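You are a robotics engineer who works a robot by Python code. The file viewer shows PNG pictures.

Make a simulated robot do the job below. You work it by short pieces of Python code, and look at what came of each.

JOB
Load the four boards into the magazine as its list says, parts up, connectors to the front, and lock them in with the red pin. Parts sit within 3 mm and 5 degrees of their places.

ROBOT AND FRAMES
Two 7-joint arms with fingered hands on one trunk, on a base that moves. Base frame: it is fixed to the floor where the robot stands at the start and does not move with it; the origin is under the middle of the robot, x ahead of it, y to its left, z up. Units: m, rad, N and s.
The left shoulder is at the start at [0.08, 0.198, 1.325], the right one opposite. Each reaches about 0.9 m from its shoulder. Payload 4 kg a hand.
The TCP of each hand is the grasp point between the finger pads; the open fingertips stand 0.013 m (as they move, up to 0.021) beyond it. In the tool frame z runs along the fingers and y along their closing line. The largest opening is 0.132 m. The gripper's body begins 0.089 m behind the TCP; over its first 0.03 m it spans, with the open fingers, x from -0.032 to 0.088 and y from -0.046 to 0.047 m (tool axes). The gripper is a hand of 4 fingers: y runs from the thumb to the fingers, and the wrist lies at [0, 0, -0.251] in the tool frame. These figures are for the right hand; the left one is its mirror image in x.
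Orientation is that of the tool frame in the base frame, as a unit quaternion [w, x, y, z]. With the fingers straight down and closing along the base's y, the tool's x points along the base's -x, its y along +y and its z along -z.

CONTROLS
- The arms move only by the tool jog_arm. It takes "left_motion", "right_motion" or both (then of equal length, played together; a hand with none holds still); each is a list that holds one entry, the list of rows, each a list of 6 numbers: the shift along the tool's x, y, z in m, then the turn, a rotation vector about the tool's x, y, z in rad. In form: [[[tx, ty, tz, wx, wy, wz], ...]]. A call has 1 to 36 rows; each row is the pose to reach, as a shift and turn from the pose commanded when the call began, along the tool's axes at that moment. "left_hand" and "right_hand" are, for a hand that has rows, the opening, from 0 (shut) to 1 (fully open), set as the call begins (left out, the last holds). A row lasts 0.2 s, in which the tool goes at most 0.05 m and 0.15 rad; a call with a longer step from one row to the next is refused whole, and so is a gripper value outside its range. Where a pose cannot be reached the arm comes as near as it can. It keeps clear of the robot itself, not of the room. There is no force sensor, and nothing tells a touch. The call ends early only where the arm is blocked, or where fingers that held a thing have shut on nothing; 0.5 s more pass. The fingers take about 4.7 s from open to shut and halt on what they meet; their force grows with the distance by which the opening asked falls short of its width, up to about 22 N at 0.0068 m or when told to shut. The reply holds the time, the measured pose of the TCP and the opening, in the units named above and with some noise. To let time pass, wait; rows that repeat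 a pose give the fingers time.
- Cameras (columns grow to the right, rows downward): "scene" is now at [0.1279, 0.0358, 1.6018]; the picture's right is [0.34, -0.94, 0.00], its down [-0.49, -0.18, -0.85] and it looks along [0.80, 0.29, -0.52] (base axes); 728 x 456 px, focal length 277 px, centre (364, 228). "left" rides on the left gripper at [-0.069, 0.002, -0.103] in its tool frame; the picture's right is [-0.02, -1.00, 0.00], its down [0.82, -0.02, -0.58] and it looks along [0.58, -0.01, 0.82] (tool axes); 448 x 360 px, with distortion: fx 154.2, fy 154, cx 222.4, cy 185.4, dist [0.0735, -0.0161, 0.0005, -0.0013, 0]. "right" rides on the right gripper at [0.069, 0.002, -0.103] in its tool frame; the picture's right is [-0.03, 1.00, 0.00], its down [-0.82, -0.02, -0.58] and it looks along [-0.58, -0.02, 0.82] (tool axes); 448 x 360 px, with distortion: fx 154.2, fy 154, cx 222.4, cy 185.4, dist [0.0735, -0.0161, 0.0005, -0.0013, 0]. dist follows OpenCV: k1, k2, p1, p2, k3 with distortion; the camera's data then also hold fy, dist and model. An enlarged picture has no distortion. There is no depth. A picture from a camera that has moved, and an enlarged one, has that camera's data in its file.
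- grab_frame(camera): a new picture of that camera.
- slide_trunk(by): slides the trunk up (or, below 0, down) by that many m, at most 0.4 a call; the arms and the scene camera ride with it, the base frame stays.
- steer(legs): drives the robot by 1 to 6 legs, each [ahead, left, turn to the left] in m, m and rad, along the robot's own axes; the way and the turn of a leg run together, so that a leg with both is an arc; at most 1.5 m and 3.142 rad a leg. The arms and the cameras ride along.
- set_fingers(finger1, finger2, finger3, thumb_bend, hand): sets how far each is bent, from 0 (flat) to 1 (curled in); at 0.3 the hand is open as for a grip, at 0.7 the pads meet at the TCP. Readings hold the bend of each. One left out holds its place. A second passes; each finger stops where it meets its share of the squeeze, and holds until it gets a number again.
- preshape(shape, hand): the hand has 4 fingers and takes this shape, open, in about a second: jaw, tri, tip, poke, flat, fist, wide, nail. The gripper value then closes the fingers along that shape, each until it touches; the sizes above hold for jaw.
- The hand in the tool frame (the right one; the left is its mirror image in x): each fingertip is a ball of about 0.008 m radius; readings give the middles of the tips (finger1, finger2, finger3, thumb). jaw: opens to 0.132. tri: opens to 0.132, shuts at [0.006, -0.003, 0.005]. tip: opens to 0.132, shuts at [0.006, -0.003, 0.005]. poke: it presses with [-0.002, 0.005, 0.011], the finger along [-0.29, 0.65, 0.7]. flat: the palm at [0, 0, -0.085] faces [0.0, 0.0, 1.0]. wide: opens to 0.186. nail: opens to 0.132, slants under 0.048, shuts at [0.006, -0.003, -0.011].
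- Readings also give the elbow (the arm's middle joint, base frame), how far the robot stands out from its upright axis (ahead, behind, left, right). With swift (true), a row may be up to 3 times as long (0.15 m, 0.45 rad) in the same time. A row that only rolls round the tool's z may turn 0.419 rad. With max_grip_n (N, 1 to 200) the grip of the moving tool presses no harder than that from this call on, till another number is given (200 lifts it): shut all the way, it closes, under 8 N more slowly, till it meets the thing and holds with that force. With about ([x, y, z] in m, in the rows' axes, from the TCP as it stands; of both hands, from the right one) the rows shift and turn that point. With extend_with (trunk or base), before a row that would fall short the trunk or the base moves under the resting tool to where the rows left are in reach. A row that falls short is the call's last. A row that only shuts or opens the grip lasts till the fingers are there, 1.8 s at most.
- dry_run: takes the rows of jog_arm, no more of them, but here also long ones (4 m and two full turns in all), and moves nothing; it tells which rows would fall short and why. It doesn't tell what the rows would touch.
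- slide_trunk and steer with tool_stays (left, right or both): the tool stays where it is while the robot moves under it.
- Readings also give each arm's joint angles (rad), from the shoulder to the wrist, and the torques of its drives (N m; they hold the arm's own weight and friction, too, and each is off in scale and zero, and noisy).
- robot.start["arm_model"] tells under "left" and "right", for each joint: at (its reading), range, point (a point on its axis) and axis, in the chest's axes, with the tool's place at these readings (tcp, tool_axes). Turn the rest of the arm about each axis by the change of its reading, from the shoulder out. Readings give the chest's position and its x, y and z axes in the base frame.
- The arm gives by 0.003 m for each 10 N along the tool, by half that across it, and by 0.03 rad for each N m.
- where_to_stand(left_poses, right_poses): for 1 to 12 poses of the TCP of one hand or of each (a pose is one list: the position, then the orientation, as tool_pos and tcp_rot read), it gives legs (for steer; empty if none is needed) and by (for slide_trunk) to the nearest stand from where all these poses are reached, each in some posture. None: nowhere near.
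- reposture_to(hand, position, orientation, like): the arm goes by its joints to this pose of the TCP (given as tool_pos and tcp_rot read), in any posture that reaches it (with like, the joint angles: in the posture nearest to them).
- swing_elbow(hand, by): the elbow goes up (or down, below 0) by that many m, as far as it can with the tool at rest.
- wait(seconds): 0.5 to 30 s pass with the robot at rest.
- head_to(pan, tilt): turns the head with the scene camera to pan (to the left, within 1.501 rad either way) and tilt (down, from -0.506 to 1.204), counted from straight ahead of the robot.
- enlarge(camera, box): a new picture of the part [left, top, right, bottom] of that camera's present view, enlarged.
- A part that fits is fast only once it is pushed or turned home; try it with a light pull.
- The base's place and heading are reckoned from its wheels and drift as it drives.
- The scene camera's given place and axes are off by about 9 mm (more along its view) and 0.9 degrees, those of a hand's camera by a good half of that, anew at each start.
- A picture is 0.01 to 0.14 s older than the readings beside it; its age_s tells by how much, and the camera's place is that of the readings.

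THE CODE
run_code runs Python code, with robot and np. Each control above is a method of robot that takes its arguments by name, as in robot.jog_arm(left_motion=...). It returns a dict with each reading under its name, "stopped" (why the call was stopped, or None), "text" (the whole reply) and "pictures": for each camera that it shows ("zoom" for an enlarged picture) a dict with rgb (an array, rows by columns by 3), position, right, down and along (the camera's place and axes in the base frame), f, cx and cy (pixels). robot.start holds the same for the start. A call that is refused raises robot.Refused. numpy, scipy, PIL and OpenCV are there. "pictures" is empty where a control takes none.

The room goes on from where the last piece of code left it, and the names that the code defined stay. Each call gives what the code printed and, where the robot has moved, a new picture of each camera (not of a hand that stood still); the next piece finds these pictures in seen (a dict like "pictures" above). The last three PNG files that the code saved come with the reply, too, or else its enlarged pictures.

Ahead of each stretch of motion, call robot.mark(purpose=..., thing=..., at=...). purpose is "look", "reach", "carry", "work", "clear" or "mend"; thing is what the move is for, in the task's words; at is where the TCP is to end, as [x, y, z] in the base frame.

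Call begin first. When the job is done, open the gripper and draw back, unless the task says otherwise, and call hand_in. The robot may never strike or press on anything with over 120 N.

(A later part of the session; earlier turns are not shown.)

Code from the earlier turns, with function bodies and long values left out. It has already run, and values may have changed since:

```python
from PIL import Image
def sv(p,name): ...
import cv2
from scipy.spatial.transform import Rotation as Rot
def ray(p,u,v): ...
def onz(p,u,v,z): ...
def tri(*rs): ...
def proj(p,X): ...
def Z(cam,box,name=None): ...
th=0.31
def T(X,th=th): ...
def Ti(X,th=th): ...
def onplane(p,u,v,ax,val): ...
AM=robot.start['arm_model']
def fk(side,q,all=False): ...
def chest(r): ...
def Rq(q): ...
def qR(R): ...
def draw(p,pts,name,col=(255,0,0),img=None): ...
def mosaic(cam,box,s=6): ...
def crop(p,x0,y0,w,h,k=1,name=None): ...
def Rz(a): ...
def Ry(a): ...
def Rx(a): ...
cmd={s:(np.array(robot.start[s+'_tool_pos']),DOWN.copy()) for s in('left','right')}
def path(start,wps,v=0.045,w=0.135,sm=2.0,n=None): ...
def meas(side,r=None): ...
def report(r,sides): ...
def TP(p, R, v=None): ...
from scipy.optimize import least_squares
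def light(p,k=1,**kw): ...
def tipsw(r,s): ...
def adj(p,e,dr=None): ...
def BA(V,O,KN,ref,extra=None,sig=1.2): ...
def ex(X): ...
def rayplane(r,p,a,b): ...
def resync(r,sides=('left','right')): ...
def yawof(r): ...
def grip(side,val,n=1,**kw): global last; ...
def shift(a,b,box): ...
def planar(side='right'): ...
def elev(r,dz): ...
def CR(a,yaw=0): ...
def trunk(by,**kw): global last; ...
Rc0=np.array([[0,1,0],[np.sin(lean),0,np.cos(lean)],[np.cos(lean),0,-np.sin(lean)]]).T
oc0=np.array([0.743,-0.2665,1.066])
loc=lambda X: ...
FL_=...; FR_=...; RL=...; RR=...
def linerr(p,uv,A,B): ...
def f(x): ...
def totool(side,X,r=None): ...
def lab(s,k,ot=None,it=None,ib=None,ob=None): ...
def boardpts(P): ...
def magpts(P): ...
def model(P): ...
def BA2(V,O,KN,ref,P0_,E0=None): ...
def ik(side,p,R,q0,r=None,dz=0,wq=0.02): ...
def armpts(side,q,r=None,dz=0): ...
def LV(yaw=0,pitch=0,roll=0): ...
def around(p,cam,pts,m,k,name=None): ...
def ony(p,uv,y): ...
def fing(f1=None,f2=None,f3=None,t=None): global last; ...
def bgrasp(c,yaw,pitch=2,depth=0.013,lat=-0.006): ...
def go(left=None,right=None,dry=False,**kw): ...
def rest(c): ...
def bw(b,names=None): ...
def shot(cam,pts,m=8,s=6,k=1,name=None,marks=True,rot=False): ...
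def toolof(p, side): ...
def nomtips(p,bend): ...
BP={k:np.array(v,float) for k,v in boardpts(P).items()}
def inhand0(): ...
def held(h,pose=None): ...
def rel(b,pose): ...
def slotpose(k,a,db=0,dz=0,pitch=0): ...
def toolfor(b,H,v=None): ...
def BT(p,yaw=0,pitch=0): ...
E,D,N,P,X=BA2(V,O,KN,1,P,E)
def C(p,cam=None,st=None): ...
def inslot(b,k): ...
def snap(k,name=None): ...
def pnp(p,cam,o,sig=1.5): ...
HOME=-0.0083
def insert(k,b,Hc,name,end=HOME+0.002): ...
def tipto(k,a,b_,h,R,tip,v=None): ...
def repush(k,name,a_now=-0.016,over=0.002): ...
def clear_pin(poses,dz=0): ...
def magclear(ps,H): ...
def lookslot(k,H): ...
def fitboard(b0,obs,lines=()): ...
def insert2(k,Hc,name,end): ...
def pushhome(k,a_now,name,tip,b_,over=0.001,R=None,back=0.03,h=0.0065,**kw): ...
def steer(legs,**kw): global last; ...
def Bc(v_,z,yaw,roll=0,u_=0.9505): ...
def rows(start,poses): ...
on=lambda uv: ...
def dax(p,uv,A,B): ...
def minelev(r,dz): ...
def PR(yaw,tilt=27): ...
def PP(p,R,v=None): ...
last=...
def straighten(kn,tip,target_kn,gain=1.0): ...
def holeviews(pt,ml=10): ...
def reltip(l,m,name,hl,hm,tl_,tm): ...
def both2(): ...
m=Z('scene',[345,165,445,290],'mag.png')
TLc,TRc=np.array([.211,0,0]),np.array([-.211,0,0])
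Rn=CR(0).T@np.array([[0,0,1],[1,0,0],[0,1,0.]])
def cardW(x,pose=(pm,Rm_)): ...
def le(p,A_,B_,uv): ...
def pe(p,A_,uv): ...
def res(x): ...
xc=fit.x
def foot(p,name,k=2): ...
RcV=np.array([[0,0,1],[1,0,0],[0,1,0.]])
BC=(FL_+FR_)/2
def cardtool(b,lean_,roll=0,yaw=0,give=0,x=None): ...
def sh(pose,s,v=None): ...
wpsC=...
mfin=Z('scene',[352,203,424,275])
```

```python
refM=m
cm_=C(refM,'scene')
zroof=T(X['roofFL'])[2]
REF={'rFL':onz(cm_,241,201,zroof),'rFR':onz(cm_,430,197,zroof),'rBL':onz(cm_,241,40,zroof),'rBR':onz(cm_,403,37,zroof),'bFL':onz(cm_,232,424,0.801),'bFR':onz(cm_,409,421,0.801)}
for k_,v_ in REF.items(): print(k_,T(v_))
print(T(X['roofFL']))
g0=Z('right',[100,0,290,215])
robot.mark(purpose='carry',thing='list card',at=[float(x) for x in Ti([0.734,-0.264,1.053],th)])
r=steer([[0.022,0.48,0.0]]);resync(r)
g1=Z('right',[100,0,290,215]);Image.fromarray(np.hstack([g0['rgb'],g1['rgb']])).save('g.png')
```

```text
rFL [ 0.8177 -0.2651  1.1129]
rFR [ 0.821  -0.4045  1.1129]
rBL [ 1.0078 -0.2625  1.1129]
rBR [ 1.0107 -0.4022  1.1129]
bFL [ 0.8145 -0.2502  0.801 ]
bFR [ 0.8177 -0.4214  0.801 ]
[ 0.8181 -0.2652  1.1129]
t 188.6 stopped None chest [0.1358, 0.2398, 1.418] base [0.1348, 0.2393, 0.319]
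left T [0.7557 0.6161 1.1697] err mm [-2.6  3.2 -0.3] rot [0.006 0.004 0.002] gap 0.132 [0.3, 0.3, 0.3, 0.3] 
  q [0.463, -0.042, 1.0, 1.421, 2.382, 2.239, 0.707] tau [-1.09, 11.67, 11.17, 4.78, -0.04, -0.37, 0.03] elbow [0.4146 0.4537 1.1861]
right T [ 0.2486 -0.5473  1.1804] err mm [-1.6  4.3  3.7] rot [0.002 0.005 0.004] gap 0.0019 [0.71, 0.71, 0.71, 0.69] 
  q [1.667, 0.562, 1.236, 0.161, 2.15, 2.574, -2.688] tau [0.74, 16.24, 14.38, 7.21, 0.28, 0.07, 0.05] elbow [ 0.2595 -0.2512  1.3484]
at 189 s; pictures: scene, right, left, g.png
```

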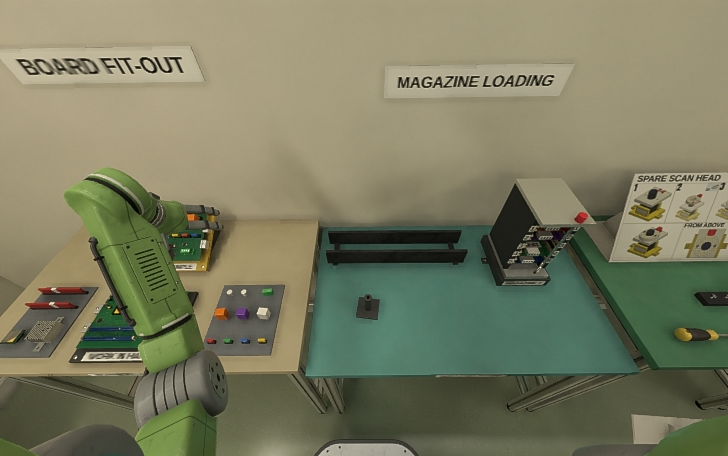

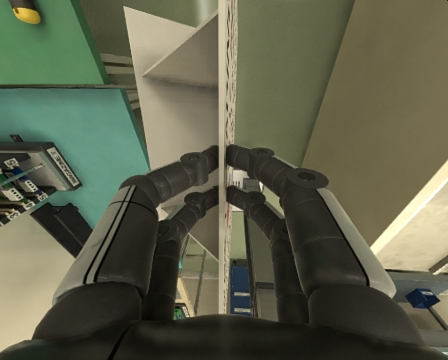

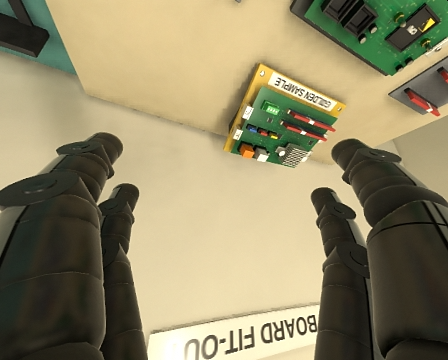

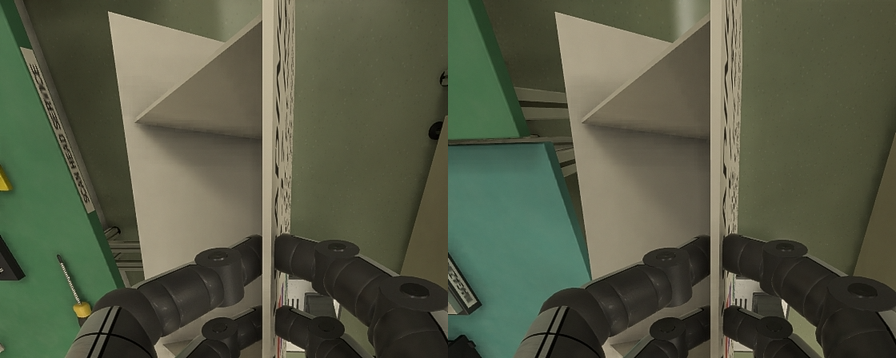

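```python
m2=Z('scene',[470,170,610,295],'m2.png')
for k_,v_ in REF.items(): print(k_,proj(C(m2,'scene'),v_))
```

```text
rFL [[360.4765 202.1682]]
rFR [[554.5638 198.8005]]
rBL [[265.3693  34.5448]]
rBR [[431.3103  32.0762]]
bFL [[193.7025 424.9584]]
bFR [[374.6234 422.656 ]]
at 189 s; pictures: m2.png
```

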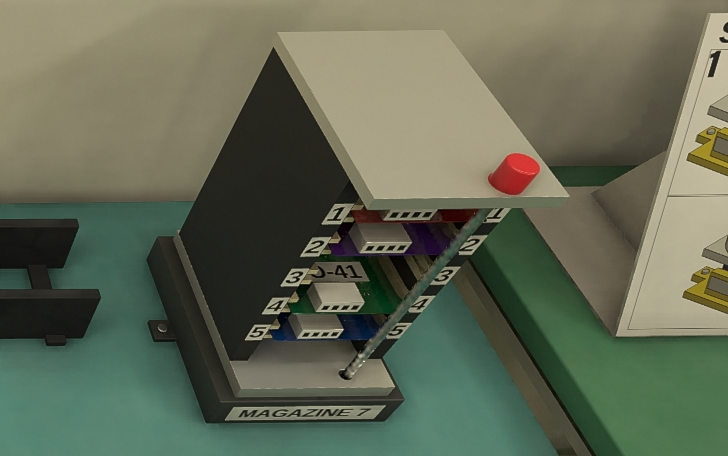

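```python
obs=dict(rFL=(372,199),rFR=(569,196),rBL=(276,32),rBR=(444,29),bFL=(205,423),bFR=(385,421))
dd=np.array([T(onz(C(m2,'scene'),*obs[k_],REF[k_][2])-REF[k_]) for k_ in obs]);print(dd);drift=dd.mean(0)
Bg=np.array([0.592,-0.2665,0.8046])+drift;print(Bg)
wA=[cardtool([0.41,-0.46,0.895],0,3),cardtool([0.53,-0.35,0.875],2),cardtool(Bg+[0,-0.005,0.05],6),cardtool(Bg+[0,0,0.022],9)]
wr=[TP(*wA[0],0.035),TP(*wA[1],0.035),TP(*wA[2],0.03),TP(*wA[3],0.018)]
r=go(right=wr,dry=True,w=0.08)
for ps in path(cmd['right'],wr,w=0.08):
    Wc=cardW(xc,ps);print(T(ps[0]).round(3),'FR',T(Wc(FR_)).round(3),'FL',T(Wc(FL_)).round(3),'RR',T(Wc(RR)).round(3),'TL',T(Wc(TLc)).round(3))
```

```text
[[ 0.0031 -0.0095  0.    ]
 [ 0.0027 -0.0117  0.    ]
 [ 0.0034 -0.0101  0.    ]
 [ 0.0041 -0.0124  0.    ]
 [ 0.0021 -0.0113  0.    ]
 [ 0.0018 -0.0105  0.    ]]
[ 0.5949 -0.2774  0.8046]
18 every row is in reach
right fingertips at the last pose, as now bent (base frame): [[0.693, -0.087, 1.11], [0.682, -0.055, 1.099], [0.693, -0.052, 1.097], [0.704, -0.083, 1.11]]
[ 0.257 -0.543  1.18 ] FR [ 0.252 -0.667  0.844] FL [ 0.246 -0.263  0.966] RR [ 0.419 -0.691  0.933] TL [ 0.252 -0.35   1.255]
[ 0.28  -0.532  1.181] FR [ 0.276 -0.668  0.849] FL [ 0.271 -0.26   0.956] RR [ 0.443 -0.69   0.94 ] TL [ 0.275 -0.336  1.248]
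[ 0.311 -0.517  1.181] FR [ 0.309 -0.669  0.856] FL [ 0.305 -0.256  0.943] RR [ 0.475 -0.687  0.949] TL [ 0.307 -0.318  1.239]
[ 0.342 -0.503  1.181] FR [ 0.341 -0.67   0.864] FL [ 0.338 -0.253  0.931] RR [ 0.507 -0.684  0.959] TL [ 0.339 -0.301  1.229]
[ 0.373 -0.488  1.181] FR [ 0.374 -0.671  0.873] FL [ 0.372 -0.251  0.919] RR [ 0.538 -0.68   0.969] TL [ 0.37  -0.284  1.219]
[ 0.403 -0.471  1.18 ] FR [ 0.404 -0.667  0.88 ] FL [ 0.403 -0.245  0.908] RR [ 0.568 -0.673  0.977] TL [ 0.401 -0.266  1.21 ]
[ 0.43  -0.45   1.178] FR [ 0.43  -0.652  0.882] FL [ 0.43  -0.231  0.901] RR [ 0.595 -0.657  0.979] TL [ 0.428 -0.244  1.202]
[ 0.455 -0.426  1.174] FR [ 0.453 -0.632  0.881] FL [ 0.453 -0.21   0.895] RR [ 0.618 -0.635  0.976] TL [ 0.453 -0.22   1.197]
[ 0.48  -0.402  1.17 ] FR [ 0.476 -0.611  0.879] FL [ 0.476 -0.189  0.889] RR [ 0.642 -0.613  0.973] TL [ 0.478 -0.196  1.191]
[ 0.505 -0.379  1.166] FR [ 0.499 -0.59   0.877] FL [ 0.499 -0.168  0.883] RR [ 0.665 -0.591  0.97 ] TL [ 0.503 -0.172  1.185]
[ 0.529 -0.355  1.162] FR [ 0.521 -0.569  0.875] FL [ 0.521 -0.147  0.877] RR [ 0.688 -0.57   0.967] TL [ 0.527 -0.149  1.179]
[ 0.553 -0.335  1.157] FR [ 0.541 -0.55   0.871] FL [ 0.541 -0.128  0.871] RR [ 0.709 -0.55   0.961] TL [ 0.551 -0.128  1.173]
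[ 0.576 -0.316  1.152] FR [ 0.558 -0.532  0.866] FL [ 0.558 -0.11   0.866] RR [ 0.729 -0.532  0.953] TL [ 0.574 -0.11   1.167]
[ 0.598 -0.298  1.146] FR [ 0.576 -0.513  0.86 ] FL [ 0.576 -0.091  0.86 ] RR [ 0.748 -0.513  0.944] TL [ 0.597 -0.091  1.162]
[ 0.618 -0.283  1.138] FR [ 0.589 -0.499  0.853] FL [ 0.589 -0.077  0.853] RR [ 0.763 -0.499  0.933] TL [ 0.617 -0.077  1.154]
[ 0.63  -0.276  1.125] FR [ 0.595 -0.491  0.841] FL [ 0.595 -0.069  0.841] RR [ 0.77  -0.491  0.917] TL [ 0.63  -0.069  1.141]
[ 0.636 -0.274  1.114] FR [ 0.595 -0.489  0.83 ] FL [ 0.595 -0.067  0.83 ] RR [ 0.772 -0.489  0.902] TL [ 0.636 -0.067  1.129]
[ 0.638 -0.273  1.11 ] FR [ 0.595 -0.488  0.827] FL [ 0.595 -0.066  0.827] RR [ 0.772 -0.488  0.897] TL [ 0.639 -0.066  1.125]
at 189 s; pictures: scene
```

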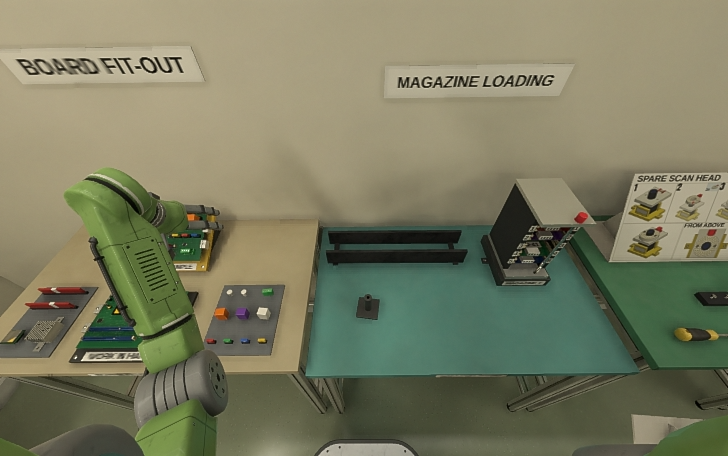

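```python
robot.mark(purpose='carry',thing='list card',at=[float(x) for x in Ti(cardtool(Bg,30)[0],th)])
r=go(right=wr,w=0.08)
Wc=cardW(xc,meas('right'))
pts_=[Wc(q_) for q_ in (TLc,TRc,FL_,FR_,RL)]
m3=shot('scene',pts_,m=14,s=4,name='m3.png');print(proj(C(m3,'scene'),np.array(pts_)))
```

```text
t 192.7 stopped None chest [0.1386, 0.242, 1.4161] base [0.1348, 0.2393, 0.319]
["right joints allow a turn about the tool's z of: [4.887, -1.396]"]
right T [ 0.6387 -0.2745  1.1078] err mm [ 0.3 -1.3 -1.8] rot [-0.    -0.    -0.002] gap 0.0019 [0.71, 0.71, 0.71, 0.69] 
  q [0.482, -0.223, 1.461, 0.84, 1.731, 2.616, -1.717] tau [0.54, 9.65, 15.27, 6.96, -0.3, -0.52, 0.04] elbow [ 0.397  -0.0695  1.2295]
[[195.4296  58.0709]
 [989.448   62.599 ]
 [ 81.7509 324.84  ]
 [678.0425 330.6442]
 [ 56.3633  56.6611]]
at 193 s; pictures: scene, right, m3.png
```

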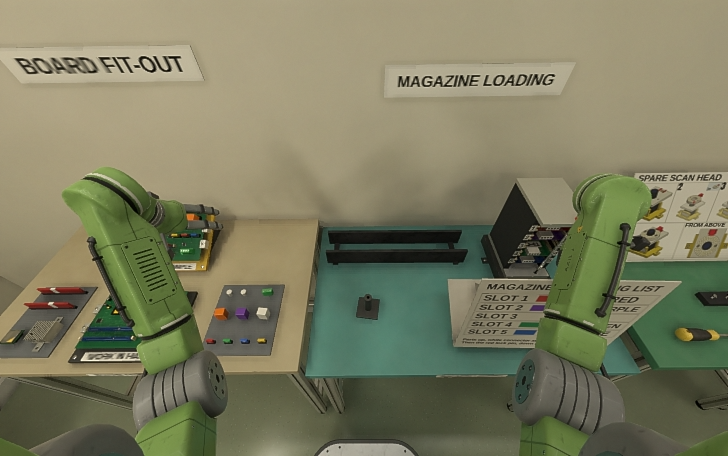

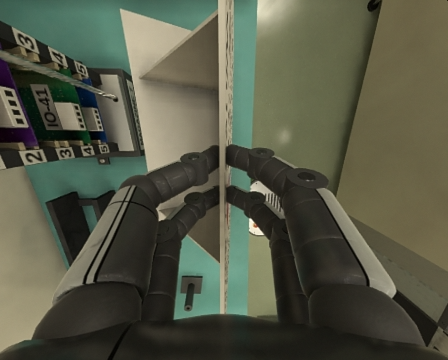

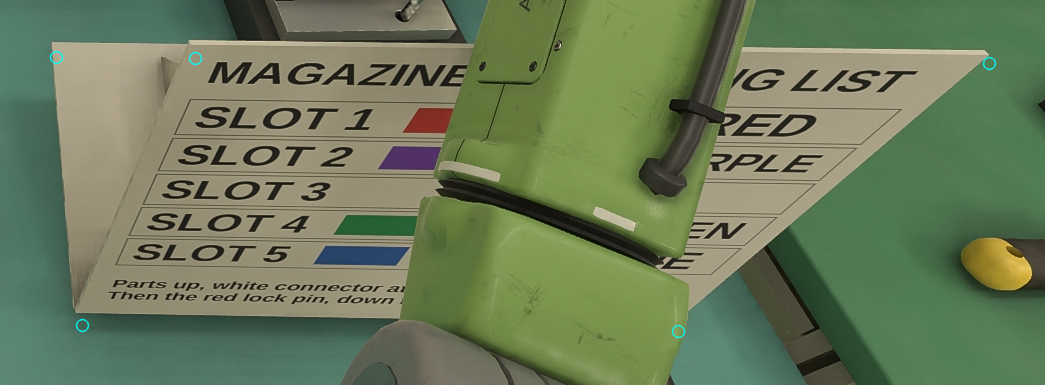

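```python
zr=Z('right',[100,0,260,128],'zr.png')
zr2=Z('right',[60,30,240,175],'zr2.png')
print(proj(C(zr,'right'),Wc(RR)))
m3b=Z('scene',[470,170,610,295],'m3b.png')
```

```text
[[76.569  19.2758]]
at 193 s; pictures: zr.png, zr2.png, m3b.png
```

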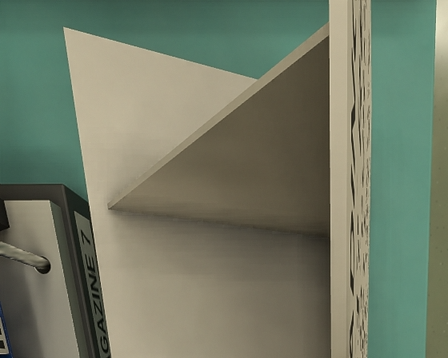

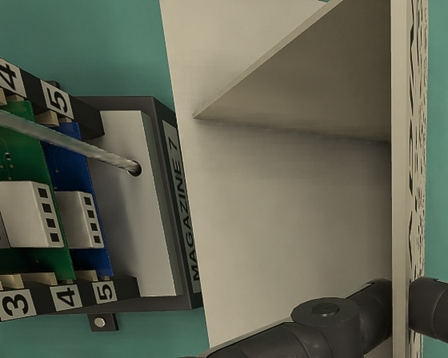

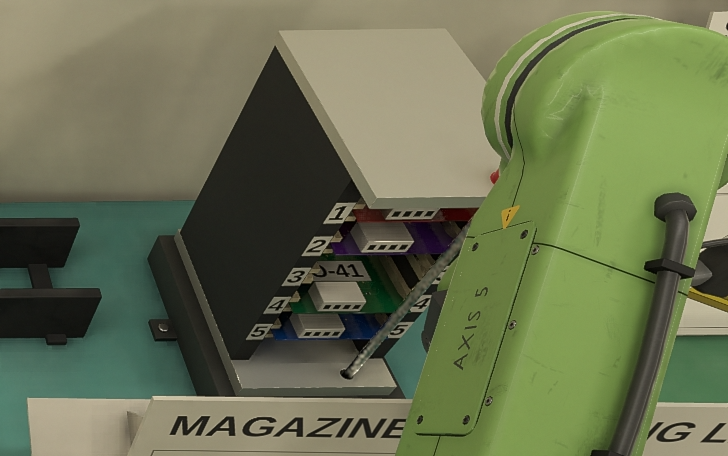

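```python
cs,czr,czr2=C(m3,'scene'),C(zr,'right'),C(zr2,'right');pose=meas('right')
def res(x):
    Wc=cardW(x,pose);sr=.004;ss=.004
    r=[*pe(czr,Wc(RR),(63,28))/sr,*pe(cs,Wc(RL),(52,43))/ss,*pe(cs,Wc(TLc),(188,46))/ss,*pe(cs,Wc(TRc),(989,55))/ss,*pe(cs,Wc(FL_),(77,312))/ss,
       le(czr,Wc(RR),Wc(RL),(111,357))/sr,le(czr,Wc(RR),Wc(FR_),(257,78))/sr,le(czr2,Wc(RR),Wc(RL),(210,348))/sr,le(cs,Wc(TRc),Wc(FR_),(690,311))/ss,
       le(czr,Wc(TLc),Wc(TRc),(347,5))/sr,le(czr,Wc(TLc),Wc(TRc),(346,350))/sr]
    Rl=Rot.from_rotvec(x[3:6]).as_matrix()@Rn;q=Rl.T@(np.array([0,0,.004])-x[:3])
    r+=[(q[2]-.0015)/.002,(q[1]+.028)/.008,q[0]/.02]
    return r
fit=least_squares(res,xc);xc2=fit.x;print(xc2,np.degrees(xc2[3:]),np.round(fit.fun,1))
Wc=cardW(xc2,pose)
for n_,q_ in dict(TL=TLc,TR=TRc,FL=FL_,FR=FR_,RL=RL,RR=RR).items(): print(n_,T(Wc(q_)),' goal',oc0+Rc0@q_+drift)
print('hole2 by right cam',T(onz(czr2,135,168,X['hole2'][2])),T(X['hole2'])+drift)
for le_ in (8,15,22,30.0):
    print(le_,cardtool(Bg,le_,x=xc2),cardtool(Bg,le_,x=xc2,give=-2.7)[1][:,2])
```

```text
[ 0.0061 -0.0009 -0.0222 -0.0635 -0.3124 -0.001 ] [ -3.637  -17.901   -0.0584] [ 0.2 -0.7  0.4 -0.   0.5 -0.1  0.2 -0.3  0.2  0.2  0.3 -0.1 -0.   0.9 -0.2  0.3  0.   0.4 -1.1  0.3 -0.3 -0.3  0.2 -0.1]
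TL [ 0.6422 -0.0627  1.1323]  goal [ 0.7459 -0.0664  1.066 ]
TR [ 0.6406 -0.4847  1.129 ]  goal [ 0.7459 -0.4884  1.066 ]
FL [ 0.6027 -0.0603  0.833 ]  goal [ 0.5949 -0.0664  0.8046]
FR [ 0.6011 -0.4823  0.8297]  goal [ 0.5949 -0.4884  0.8046]
RL [ 0.7792 -0.0615  0.9061]  goal [ 0.7859 -0.0664  0.8046]
RR [ 0.7775 -0.4835  0.9028]  goal [ 0.7859 -0.4884  0.8046]
hole2 by right cam [ 0.8351 -0.3749  0.8554] [ 0.8361 -0.3762  0.8554]
8 (array([ 0.6307, -0.2784,  1.0812]), array([[ 0.032 , -0.997 , -0.0705],
       [-0.9516, -0.0088, -0.3072],
       [ 0.3057,  0.0769, -0.949 ]])) [-0.1174 -0.3073 -0.9444]
15 (array([ 0.6641, -0.2784,  1.0747]), array([[ 0.069 , -0.9802, -0.1856],
       [-0.9516, -0.0088, -0.3072],
       [ 0.2995,  0.1979, -0.9334]])) [-0.2316 -0.3073 -0.923 ]
22 (array([ 0.6965, -0.2784,  1.0643]), array([[ 0.105 , -0.9488, -0.298 ],
       [-0.9516, -0.0088, -0.3072],
       [ 0.2888,  0.3158, -0.9038]])) [-0.3424 -0.3073 -0.8879]
30.0 (array([ 0.7317, -0.2784,  1.0476]), array([[ 0.1442, -0.8956, -0.4209],
       [-0.9516, -0.0088, -0.3072],
       [ 0.2714,  0.4448, -0.8535]])) [-0.4626 -0.3073 -0.8316]
at 193 s; pictures: none, as the robot has not moved
```

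```python
B2_=Bg+[-0.003,0.001,0]
wr=[TP(*cardtool(B2_+[0,0,0.008],12,x=xc2),0.018),TP(*cardtool(B2_+[0,0,0.0],16,x=xc2),0.015),TP(*cardtool(B2_+[0,0,-0.0005],23,x=xc2),0.015),TP(*cardtool(B2_+[0,0,-0.0005],29.5,x=xc2),0.012)]
r=go(right=wr,dry=True)
if r['text'].startswith('every row'):
    robot.mark(purpose='carry',thing='list card',at=[float(x) for x in wr[-1][0]])
    r=go(right=wr)
    pts_=[Ti(oc0+Rc0@q_+drift,th) for q_ in (TLc,TRc,FL_,FR_,RL)]
    m4=shot('scene',pts_,m=14,s=4,name='m4.png');print(proj(C(m4,'scene'),np.array(pts_)))
    zr=Z('right',[60,0,260,160],'zr.png')
```

```text
10 every row is in reach
right fingertips at the last pose, as now bent (base frame): [[0.78, -0.064, 1.051], [0.764, -0.033, 1.041], [0.774, -0.03, 1.035], [0.79, -0.06, 1.047]]
t 195.0 stopped None chest [0.1386, 0.2401, 1.4167] base [0.1348, 0.2393, 0.319]
["right joints allow a turn about the tool's z of: [4.887, -1.571]"]
right T [ 0.7267 -0.2794  1.0491] err mm [ 0.1 -2.   0.8] rot [ 0.    -0.    -0.003] gap 0.0018 [0.71, 0.71, 0.71, 0.69] 
  q [0.349, 0.637, 0.702, 0.311, 1.679, 2.506, -1.513] tau [0.51, 14.49, 13.06, 6.03, -0.18, 0.01, 0.06] elbow [ 0.5355 -0.0973  1.2812]
[[148.3211  56.7265]
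 [813.7854  58.1713]
 [102.025  434.0466]
 [687.1784 438.3067]
 [ 56.1614 197.0326]]
at 195 s; pictures: scene, right, m4.png, zr.png
```

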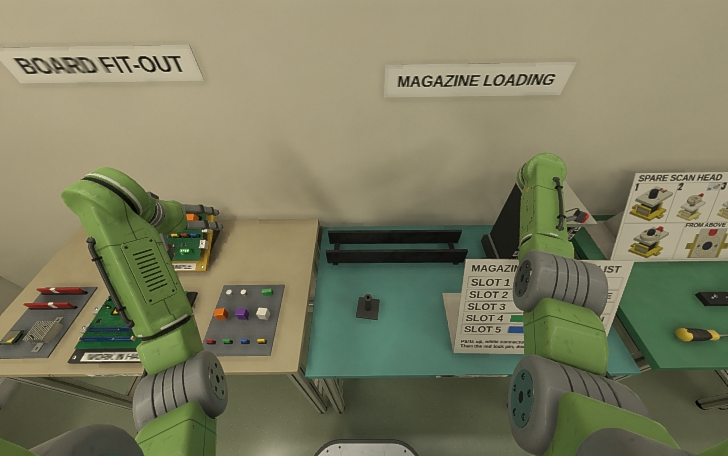

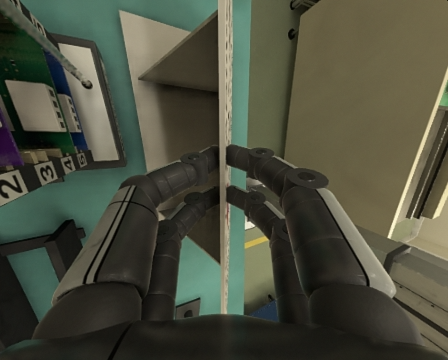

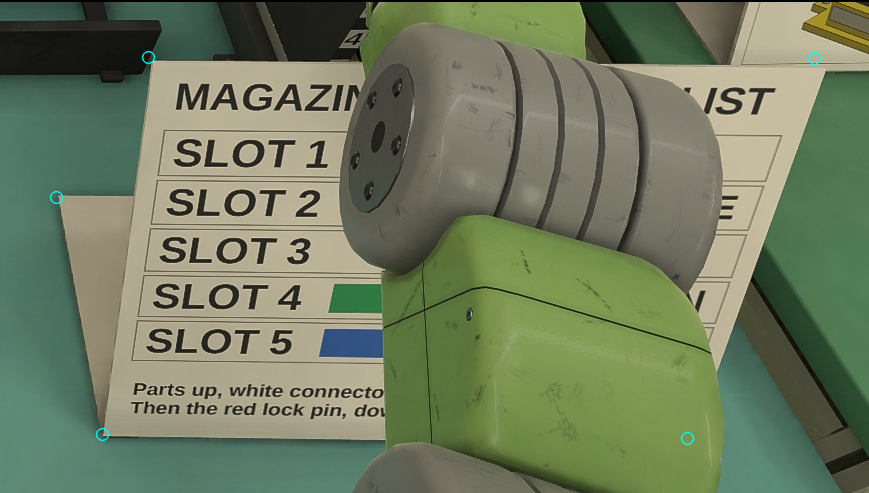

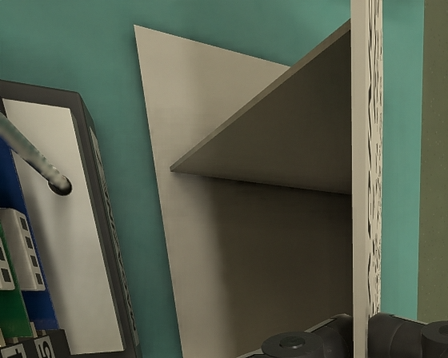

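```python
p0=T(cmd['right'][0]);Rr=Rz(-th)@cmd['right'][1]
wr=[TP(p0+[0.002,0.028,0.046],Rr,0.02),TP(p0+[-0.008,0.04,0.085],Ry(-0.12)@Rr,0.03),TP([0.66,-0.27,1.165],CR(-5,-0.25)),TP([0.60,-0.32,1.20],CR(-30,-0.5))]
r=go(right=wr,dry=True)
if r['text'].startswith('every row'):
    robot.mark(purpose='clear',thing='list card',at=[float(x) for x in wr[-1][0]])
    r=grip('right',0.36)
    m5=shot('scene',pts_,m=14,s=4,name='m5.png')
    Z('right',[120,100,330,270],'zr.png')
```

```text
15 every row is in reach
right fingertips at the last pose, as now bent (base frame): [[0.664, -0.141, 1.192], [0.671, -0.106, 1.192], [0.681, -0.108, 1.197], [0.674, -0.143, 1.199]]
t 197.3 stopped None chest [0.1381, 0.2402, 1.4167] base [0.1348, 0.2393, 0.319]
["right joints allow a turn about the tool's z of: [4.887, -1.571]"]
right T [ 0.7262 -0.28    1.0462] err mm [-0.4 -2.6 -2.1] rot [ 0.    -0.    -0.003] gap 0.0476 [0.56, 0.56, 0.56, 0.55] 
  q [0.353, 0.639, 0.691, 0.316, 1.684, 2.499, -1.51] tau [0.49, 15.85, 13.5, 6.18, -0.38, -0.3, 0.02] elbow [ 0.5387 -0.0993  1.2759]
  tips [[0.0175, 0.0316, 0.0046], [-0.0174, 0.0316, 0.0042], [-0.0178, -0.0322, 0.0057], [0.0174, -0.0318, 0.0053]]
at 197 s; pictures: scene, right, m5.png, zr.png
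```

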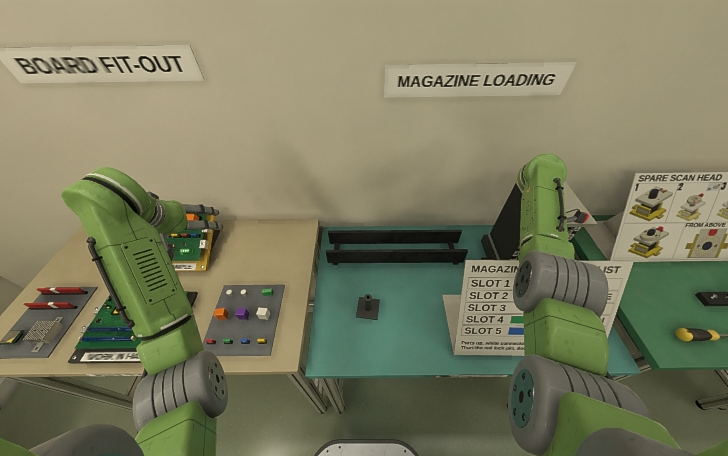

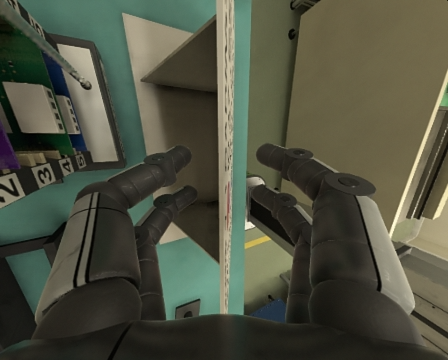

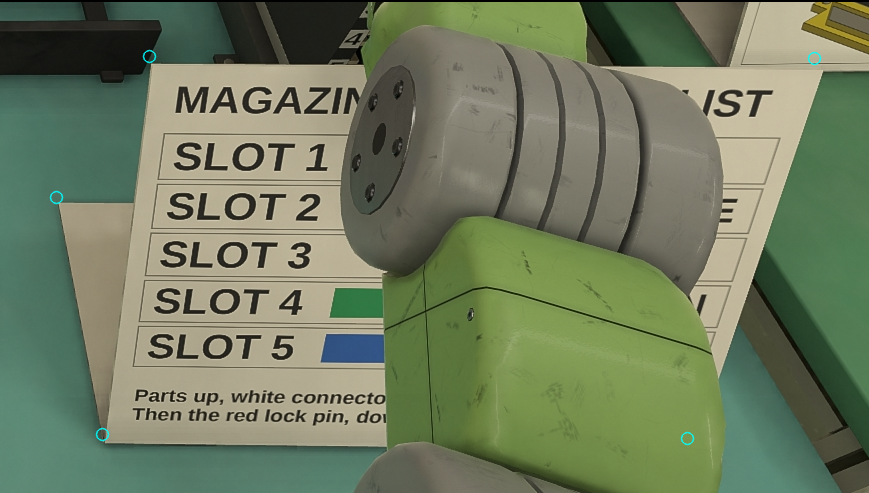

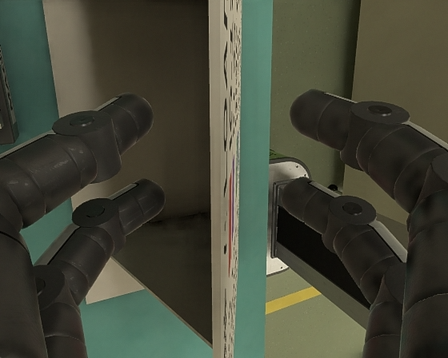

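```python
r=go(right=wr,right_hand=1.0)
m6=shot('scene',pts_,m=14,s=4,name='m6.png')
m7=Z('scene',[470,170,610,295],'m7.png')
p=robot.grab_frame(camera='right')['pictures']['right'];Image.fromarray(cv2.resize(p['rgb'],None,fx=2,fy=2,interpolation=cv2.INTER_CUBIC)).save('r.png')
```

```text
t 200.7 stopped None chest [0.136, 0.2415, 1.4168] base [0.1348, 0.2393, 0.319]
["right joints allow a turn about the tool's z of: [4.538, -1.745]"]
right T [ 0.6004 -0.3229  1.1983] err mm [ 0.4 -2.9 -1.7] rot [-0.002 -0.003  0.002] gap 0.1311 [0.3, 0.3, 0.3, 0.3] 
  q [0.897, -0.349, 1.37, 1.44, 2.318, 2.562, -1.295] tau [0.3, 6.94, 12.85, 5.0, 0.08, -0.09, 0.0] elbow [ 0.3455 -0.0921  1.2035]
at 201 s; pictures: scene, right, m6.png, m7.png, r.png
```

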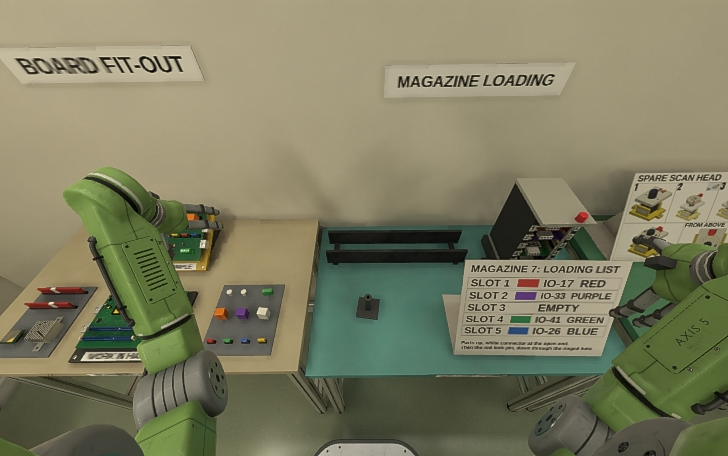

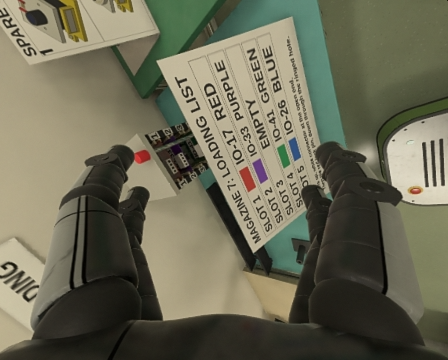

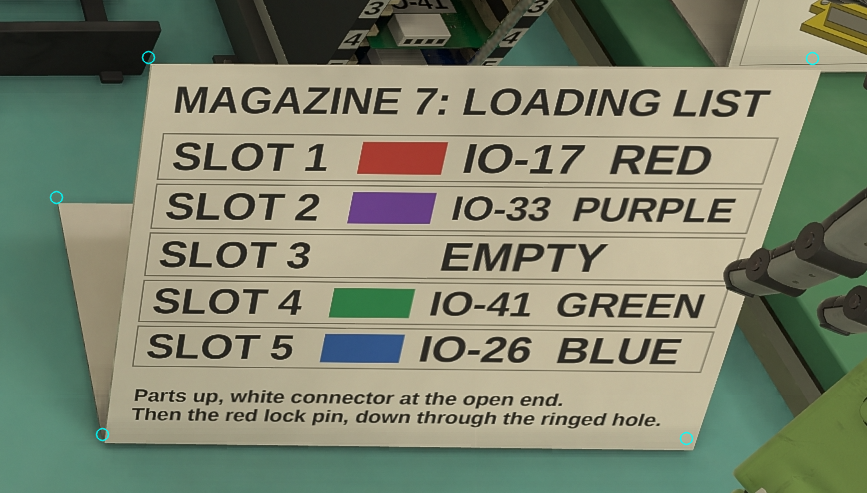

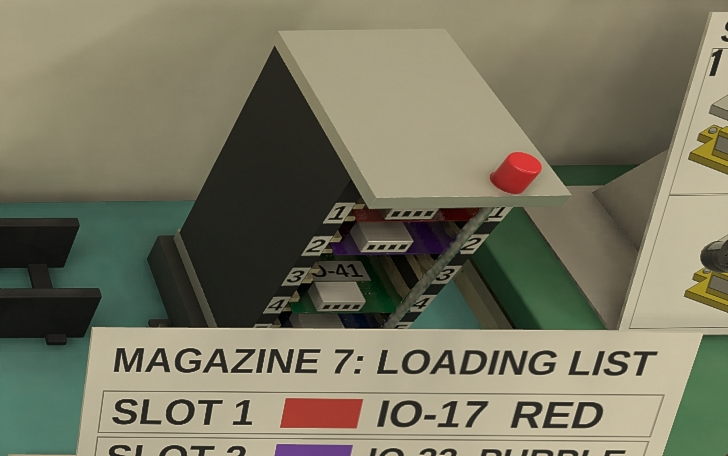

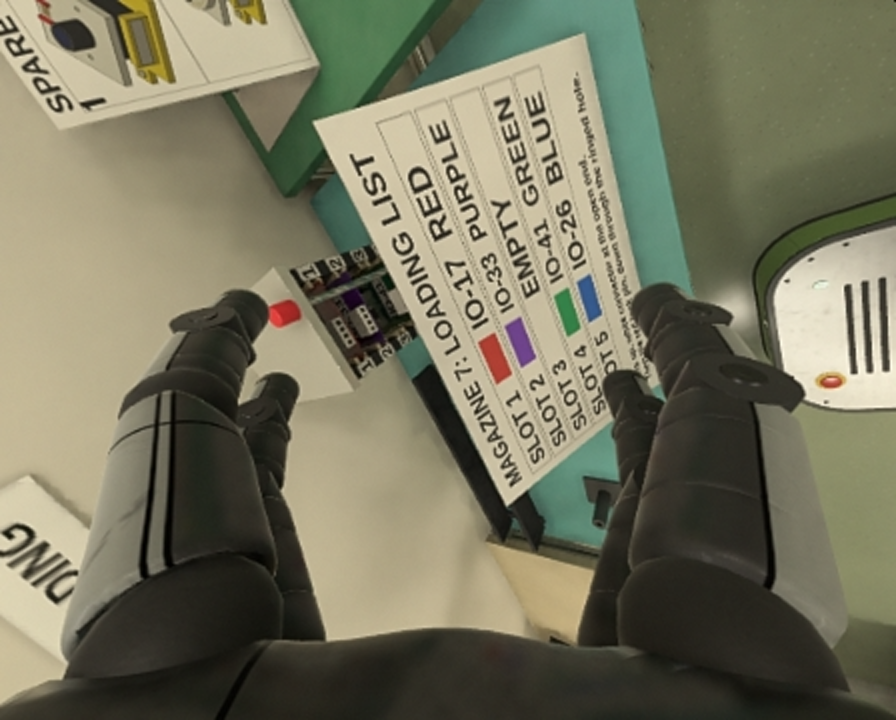

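Request:
hand_in()

```text
Handed in.
```

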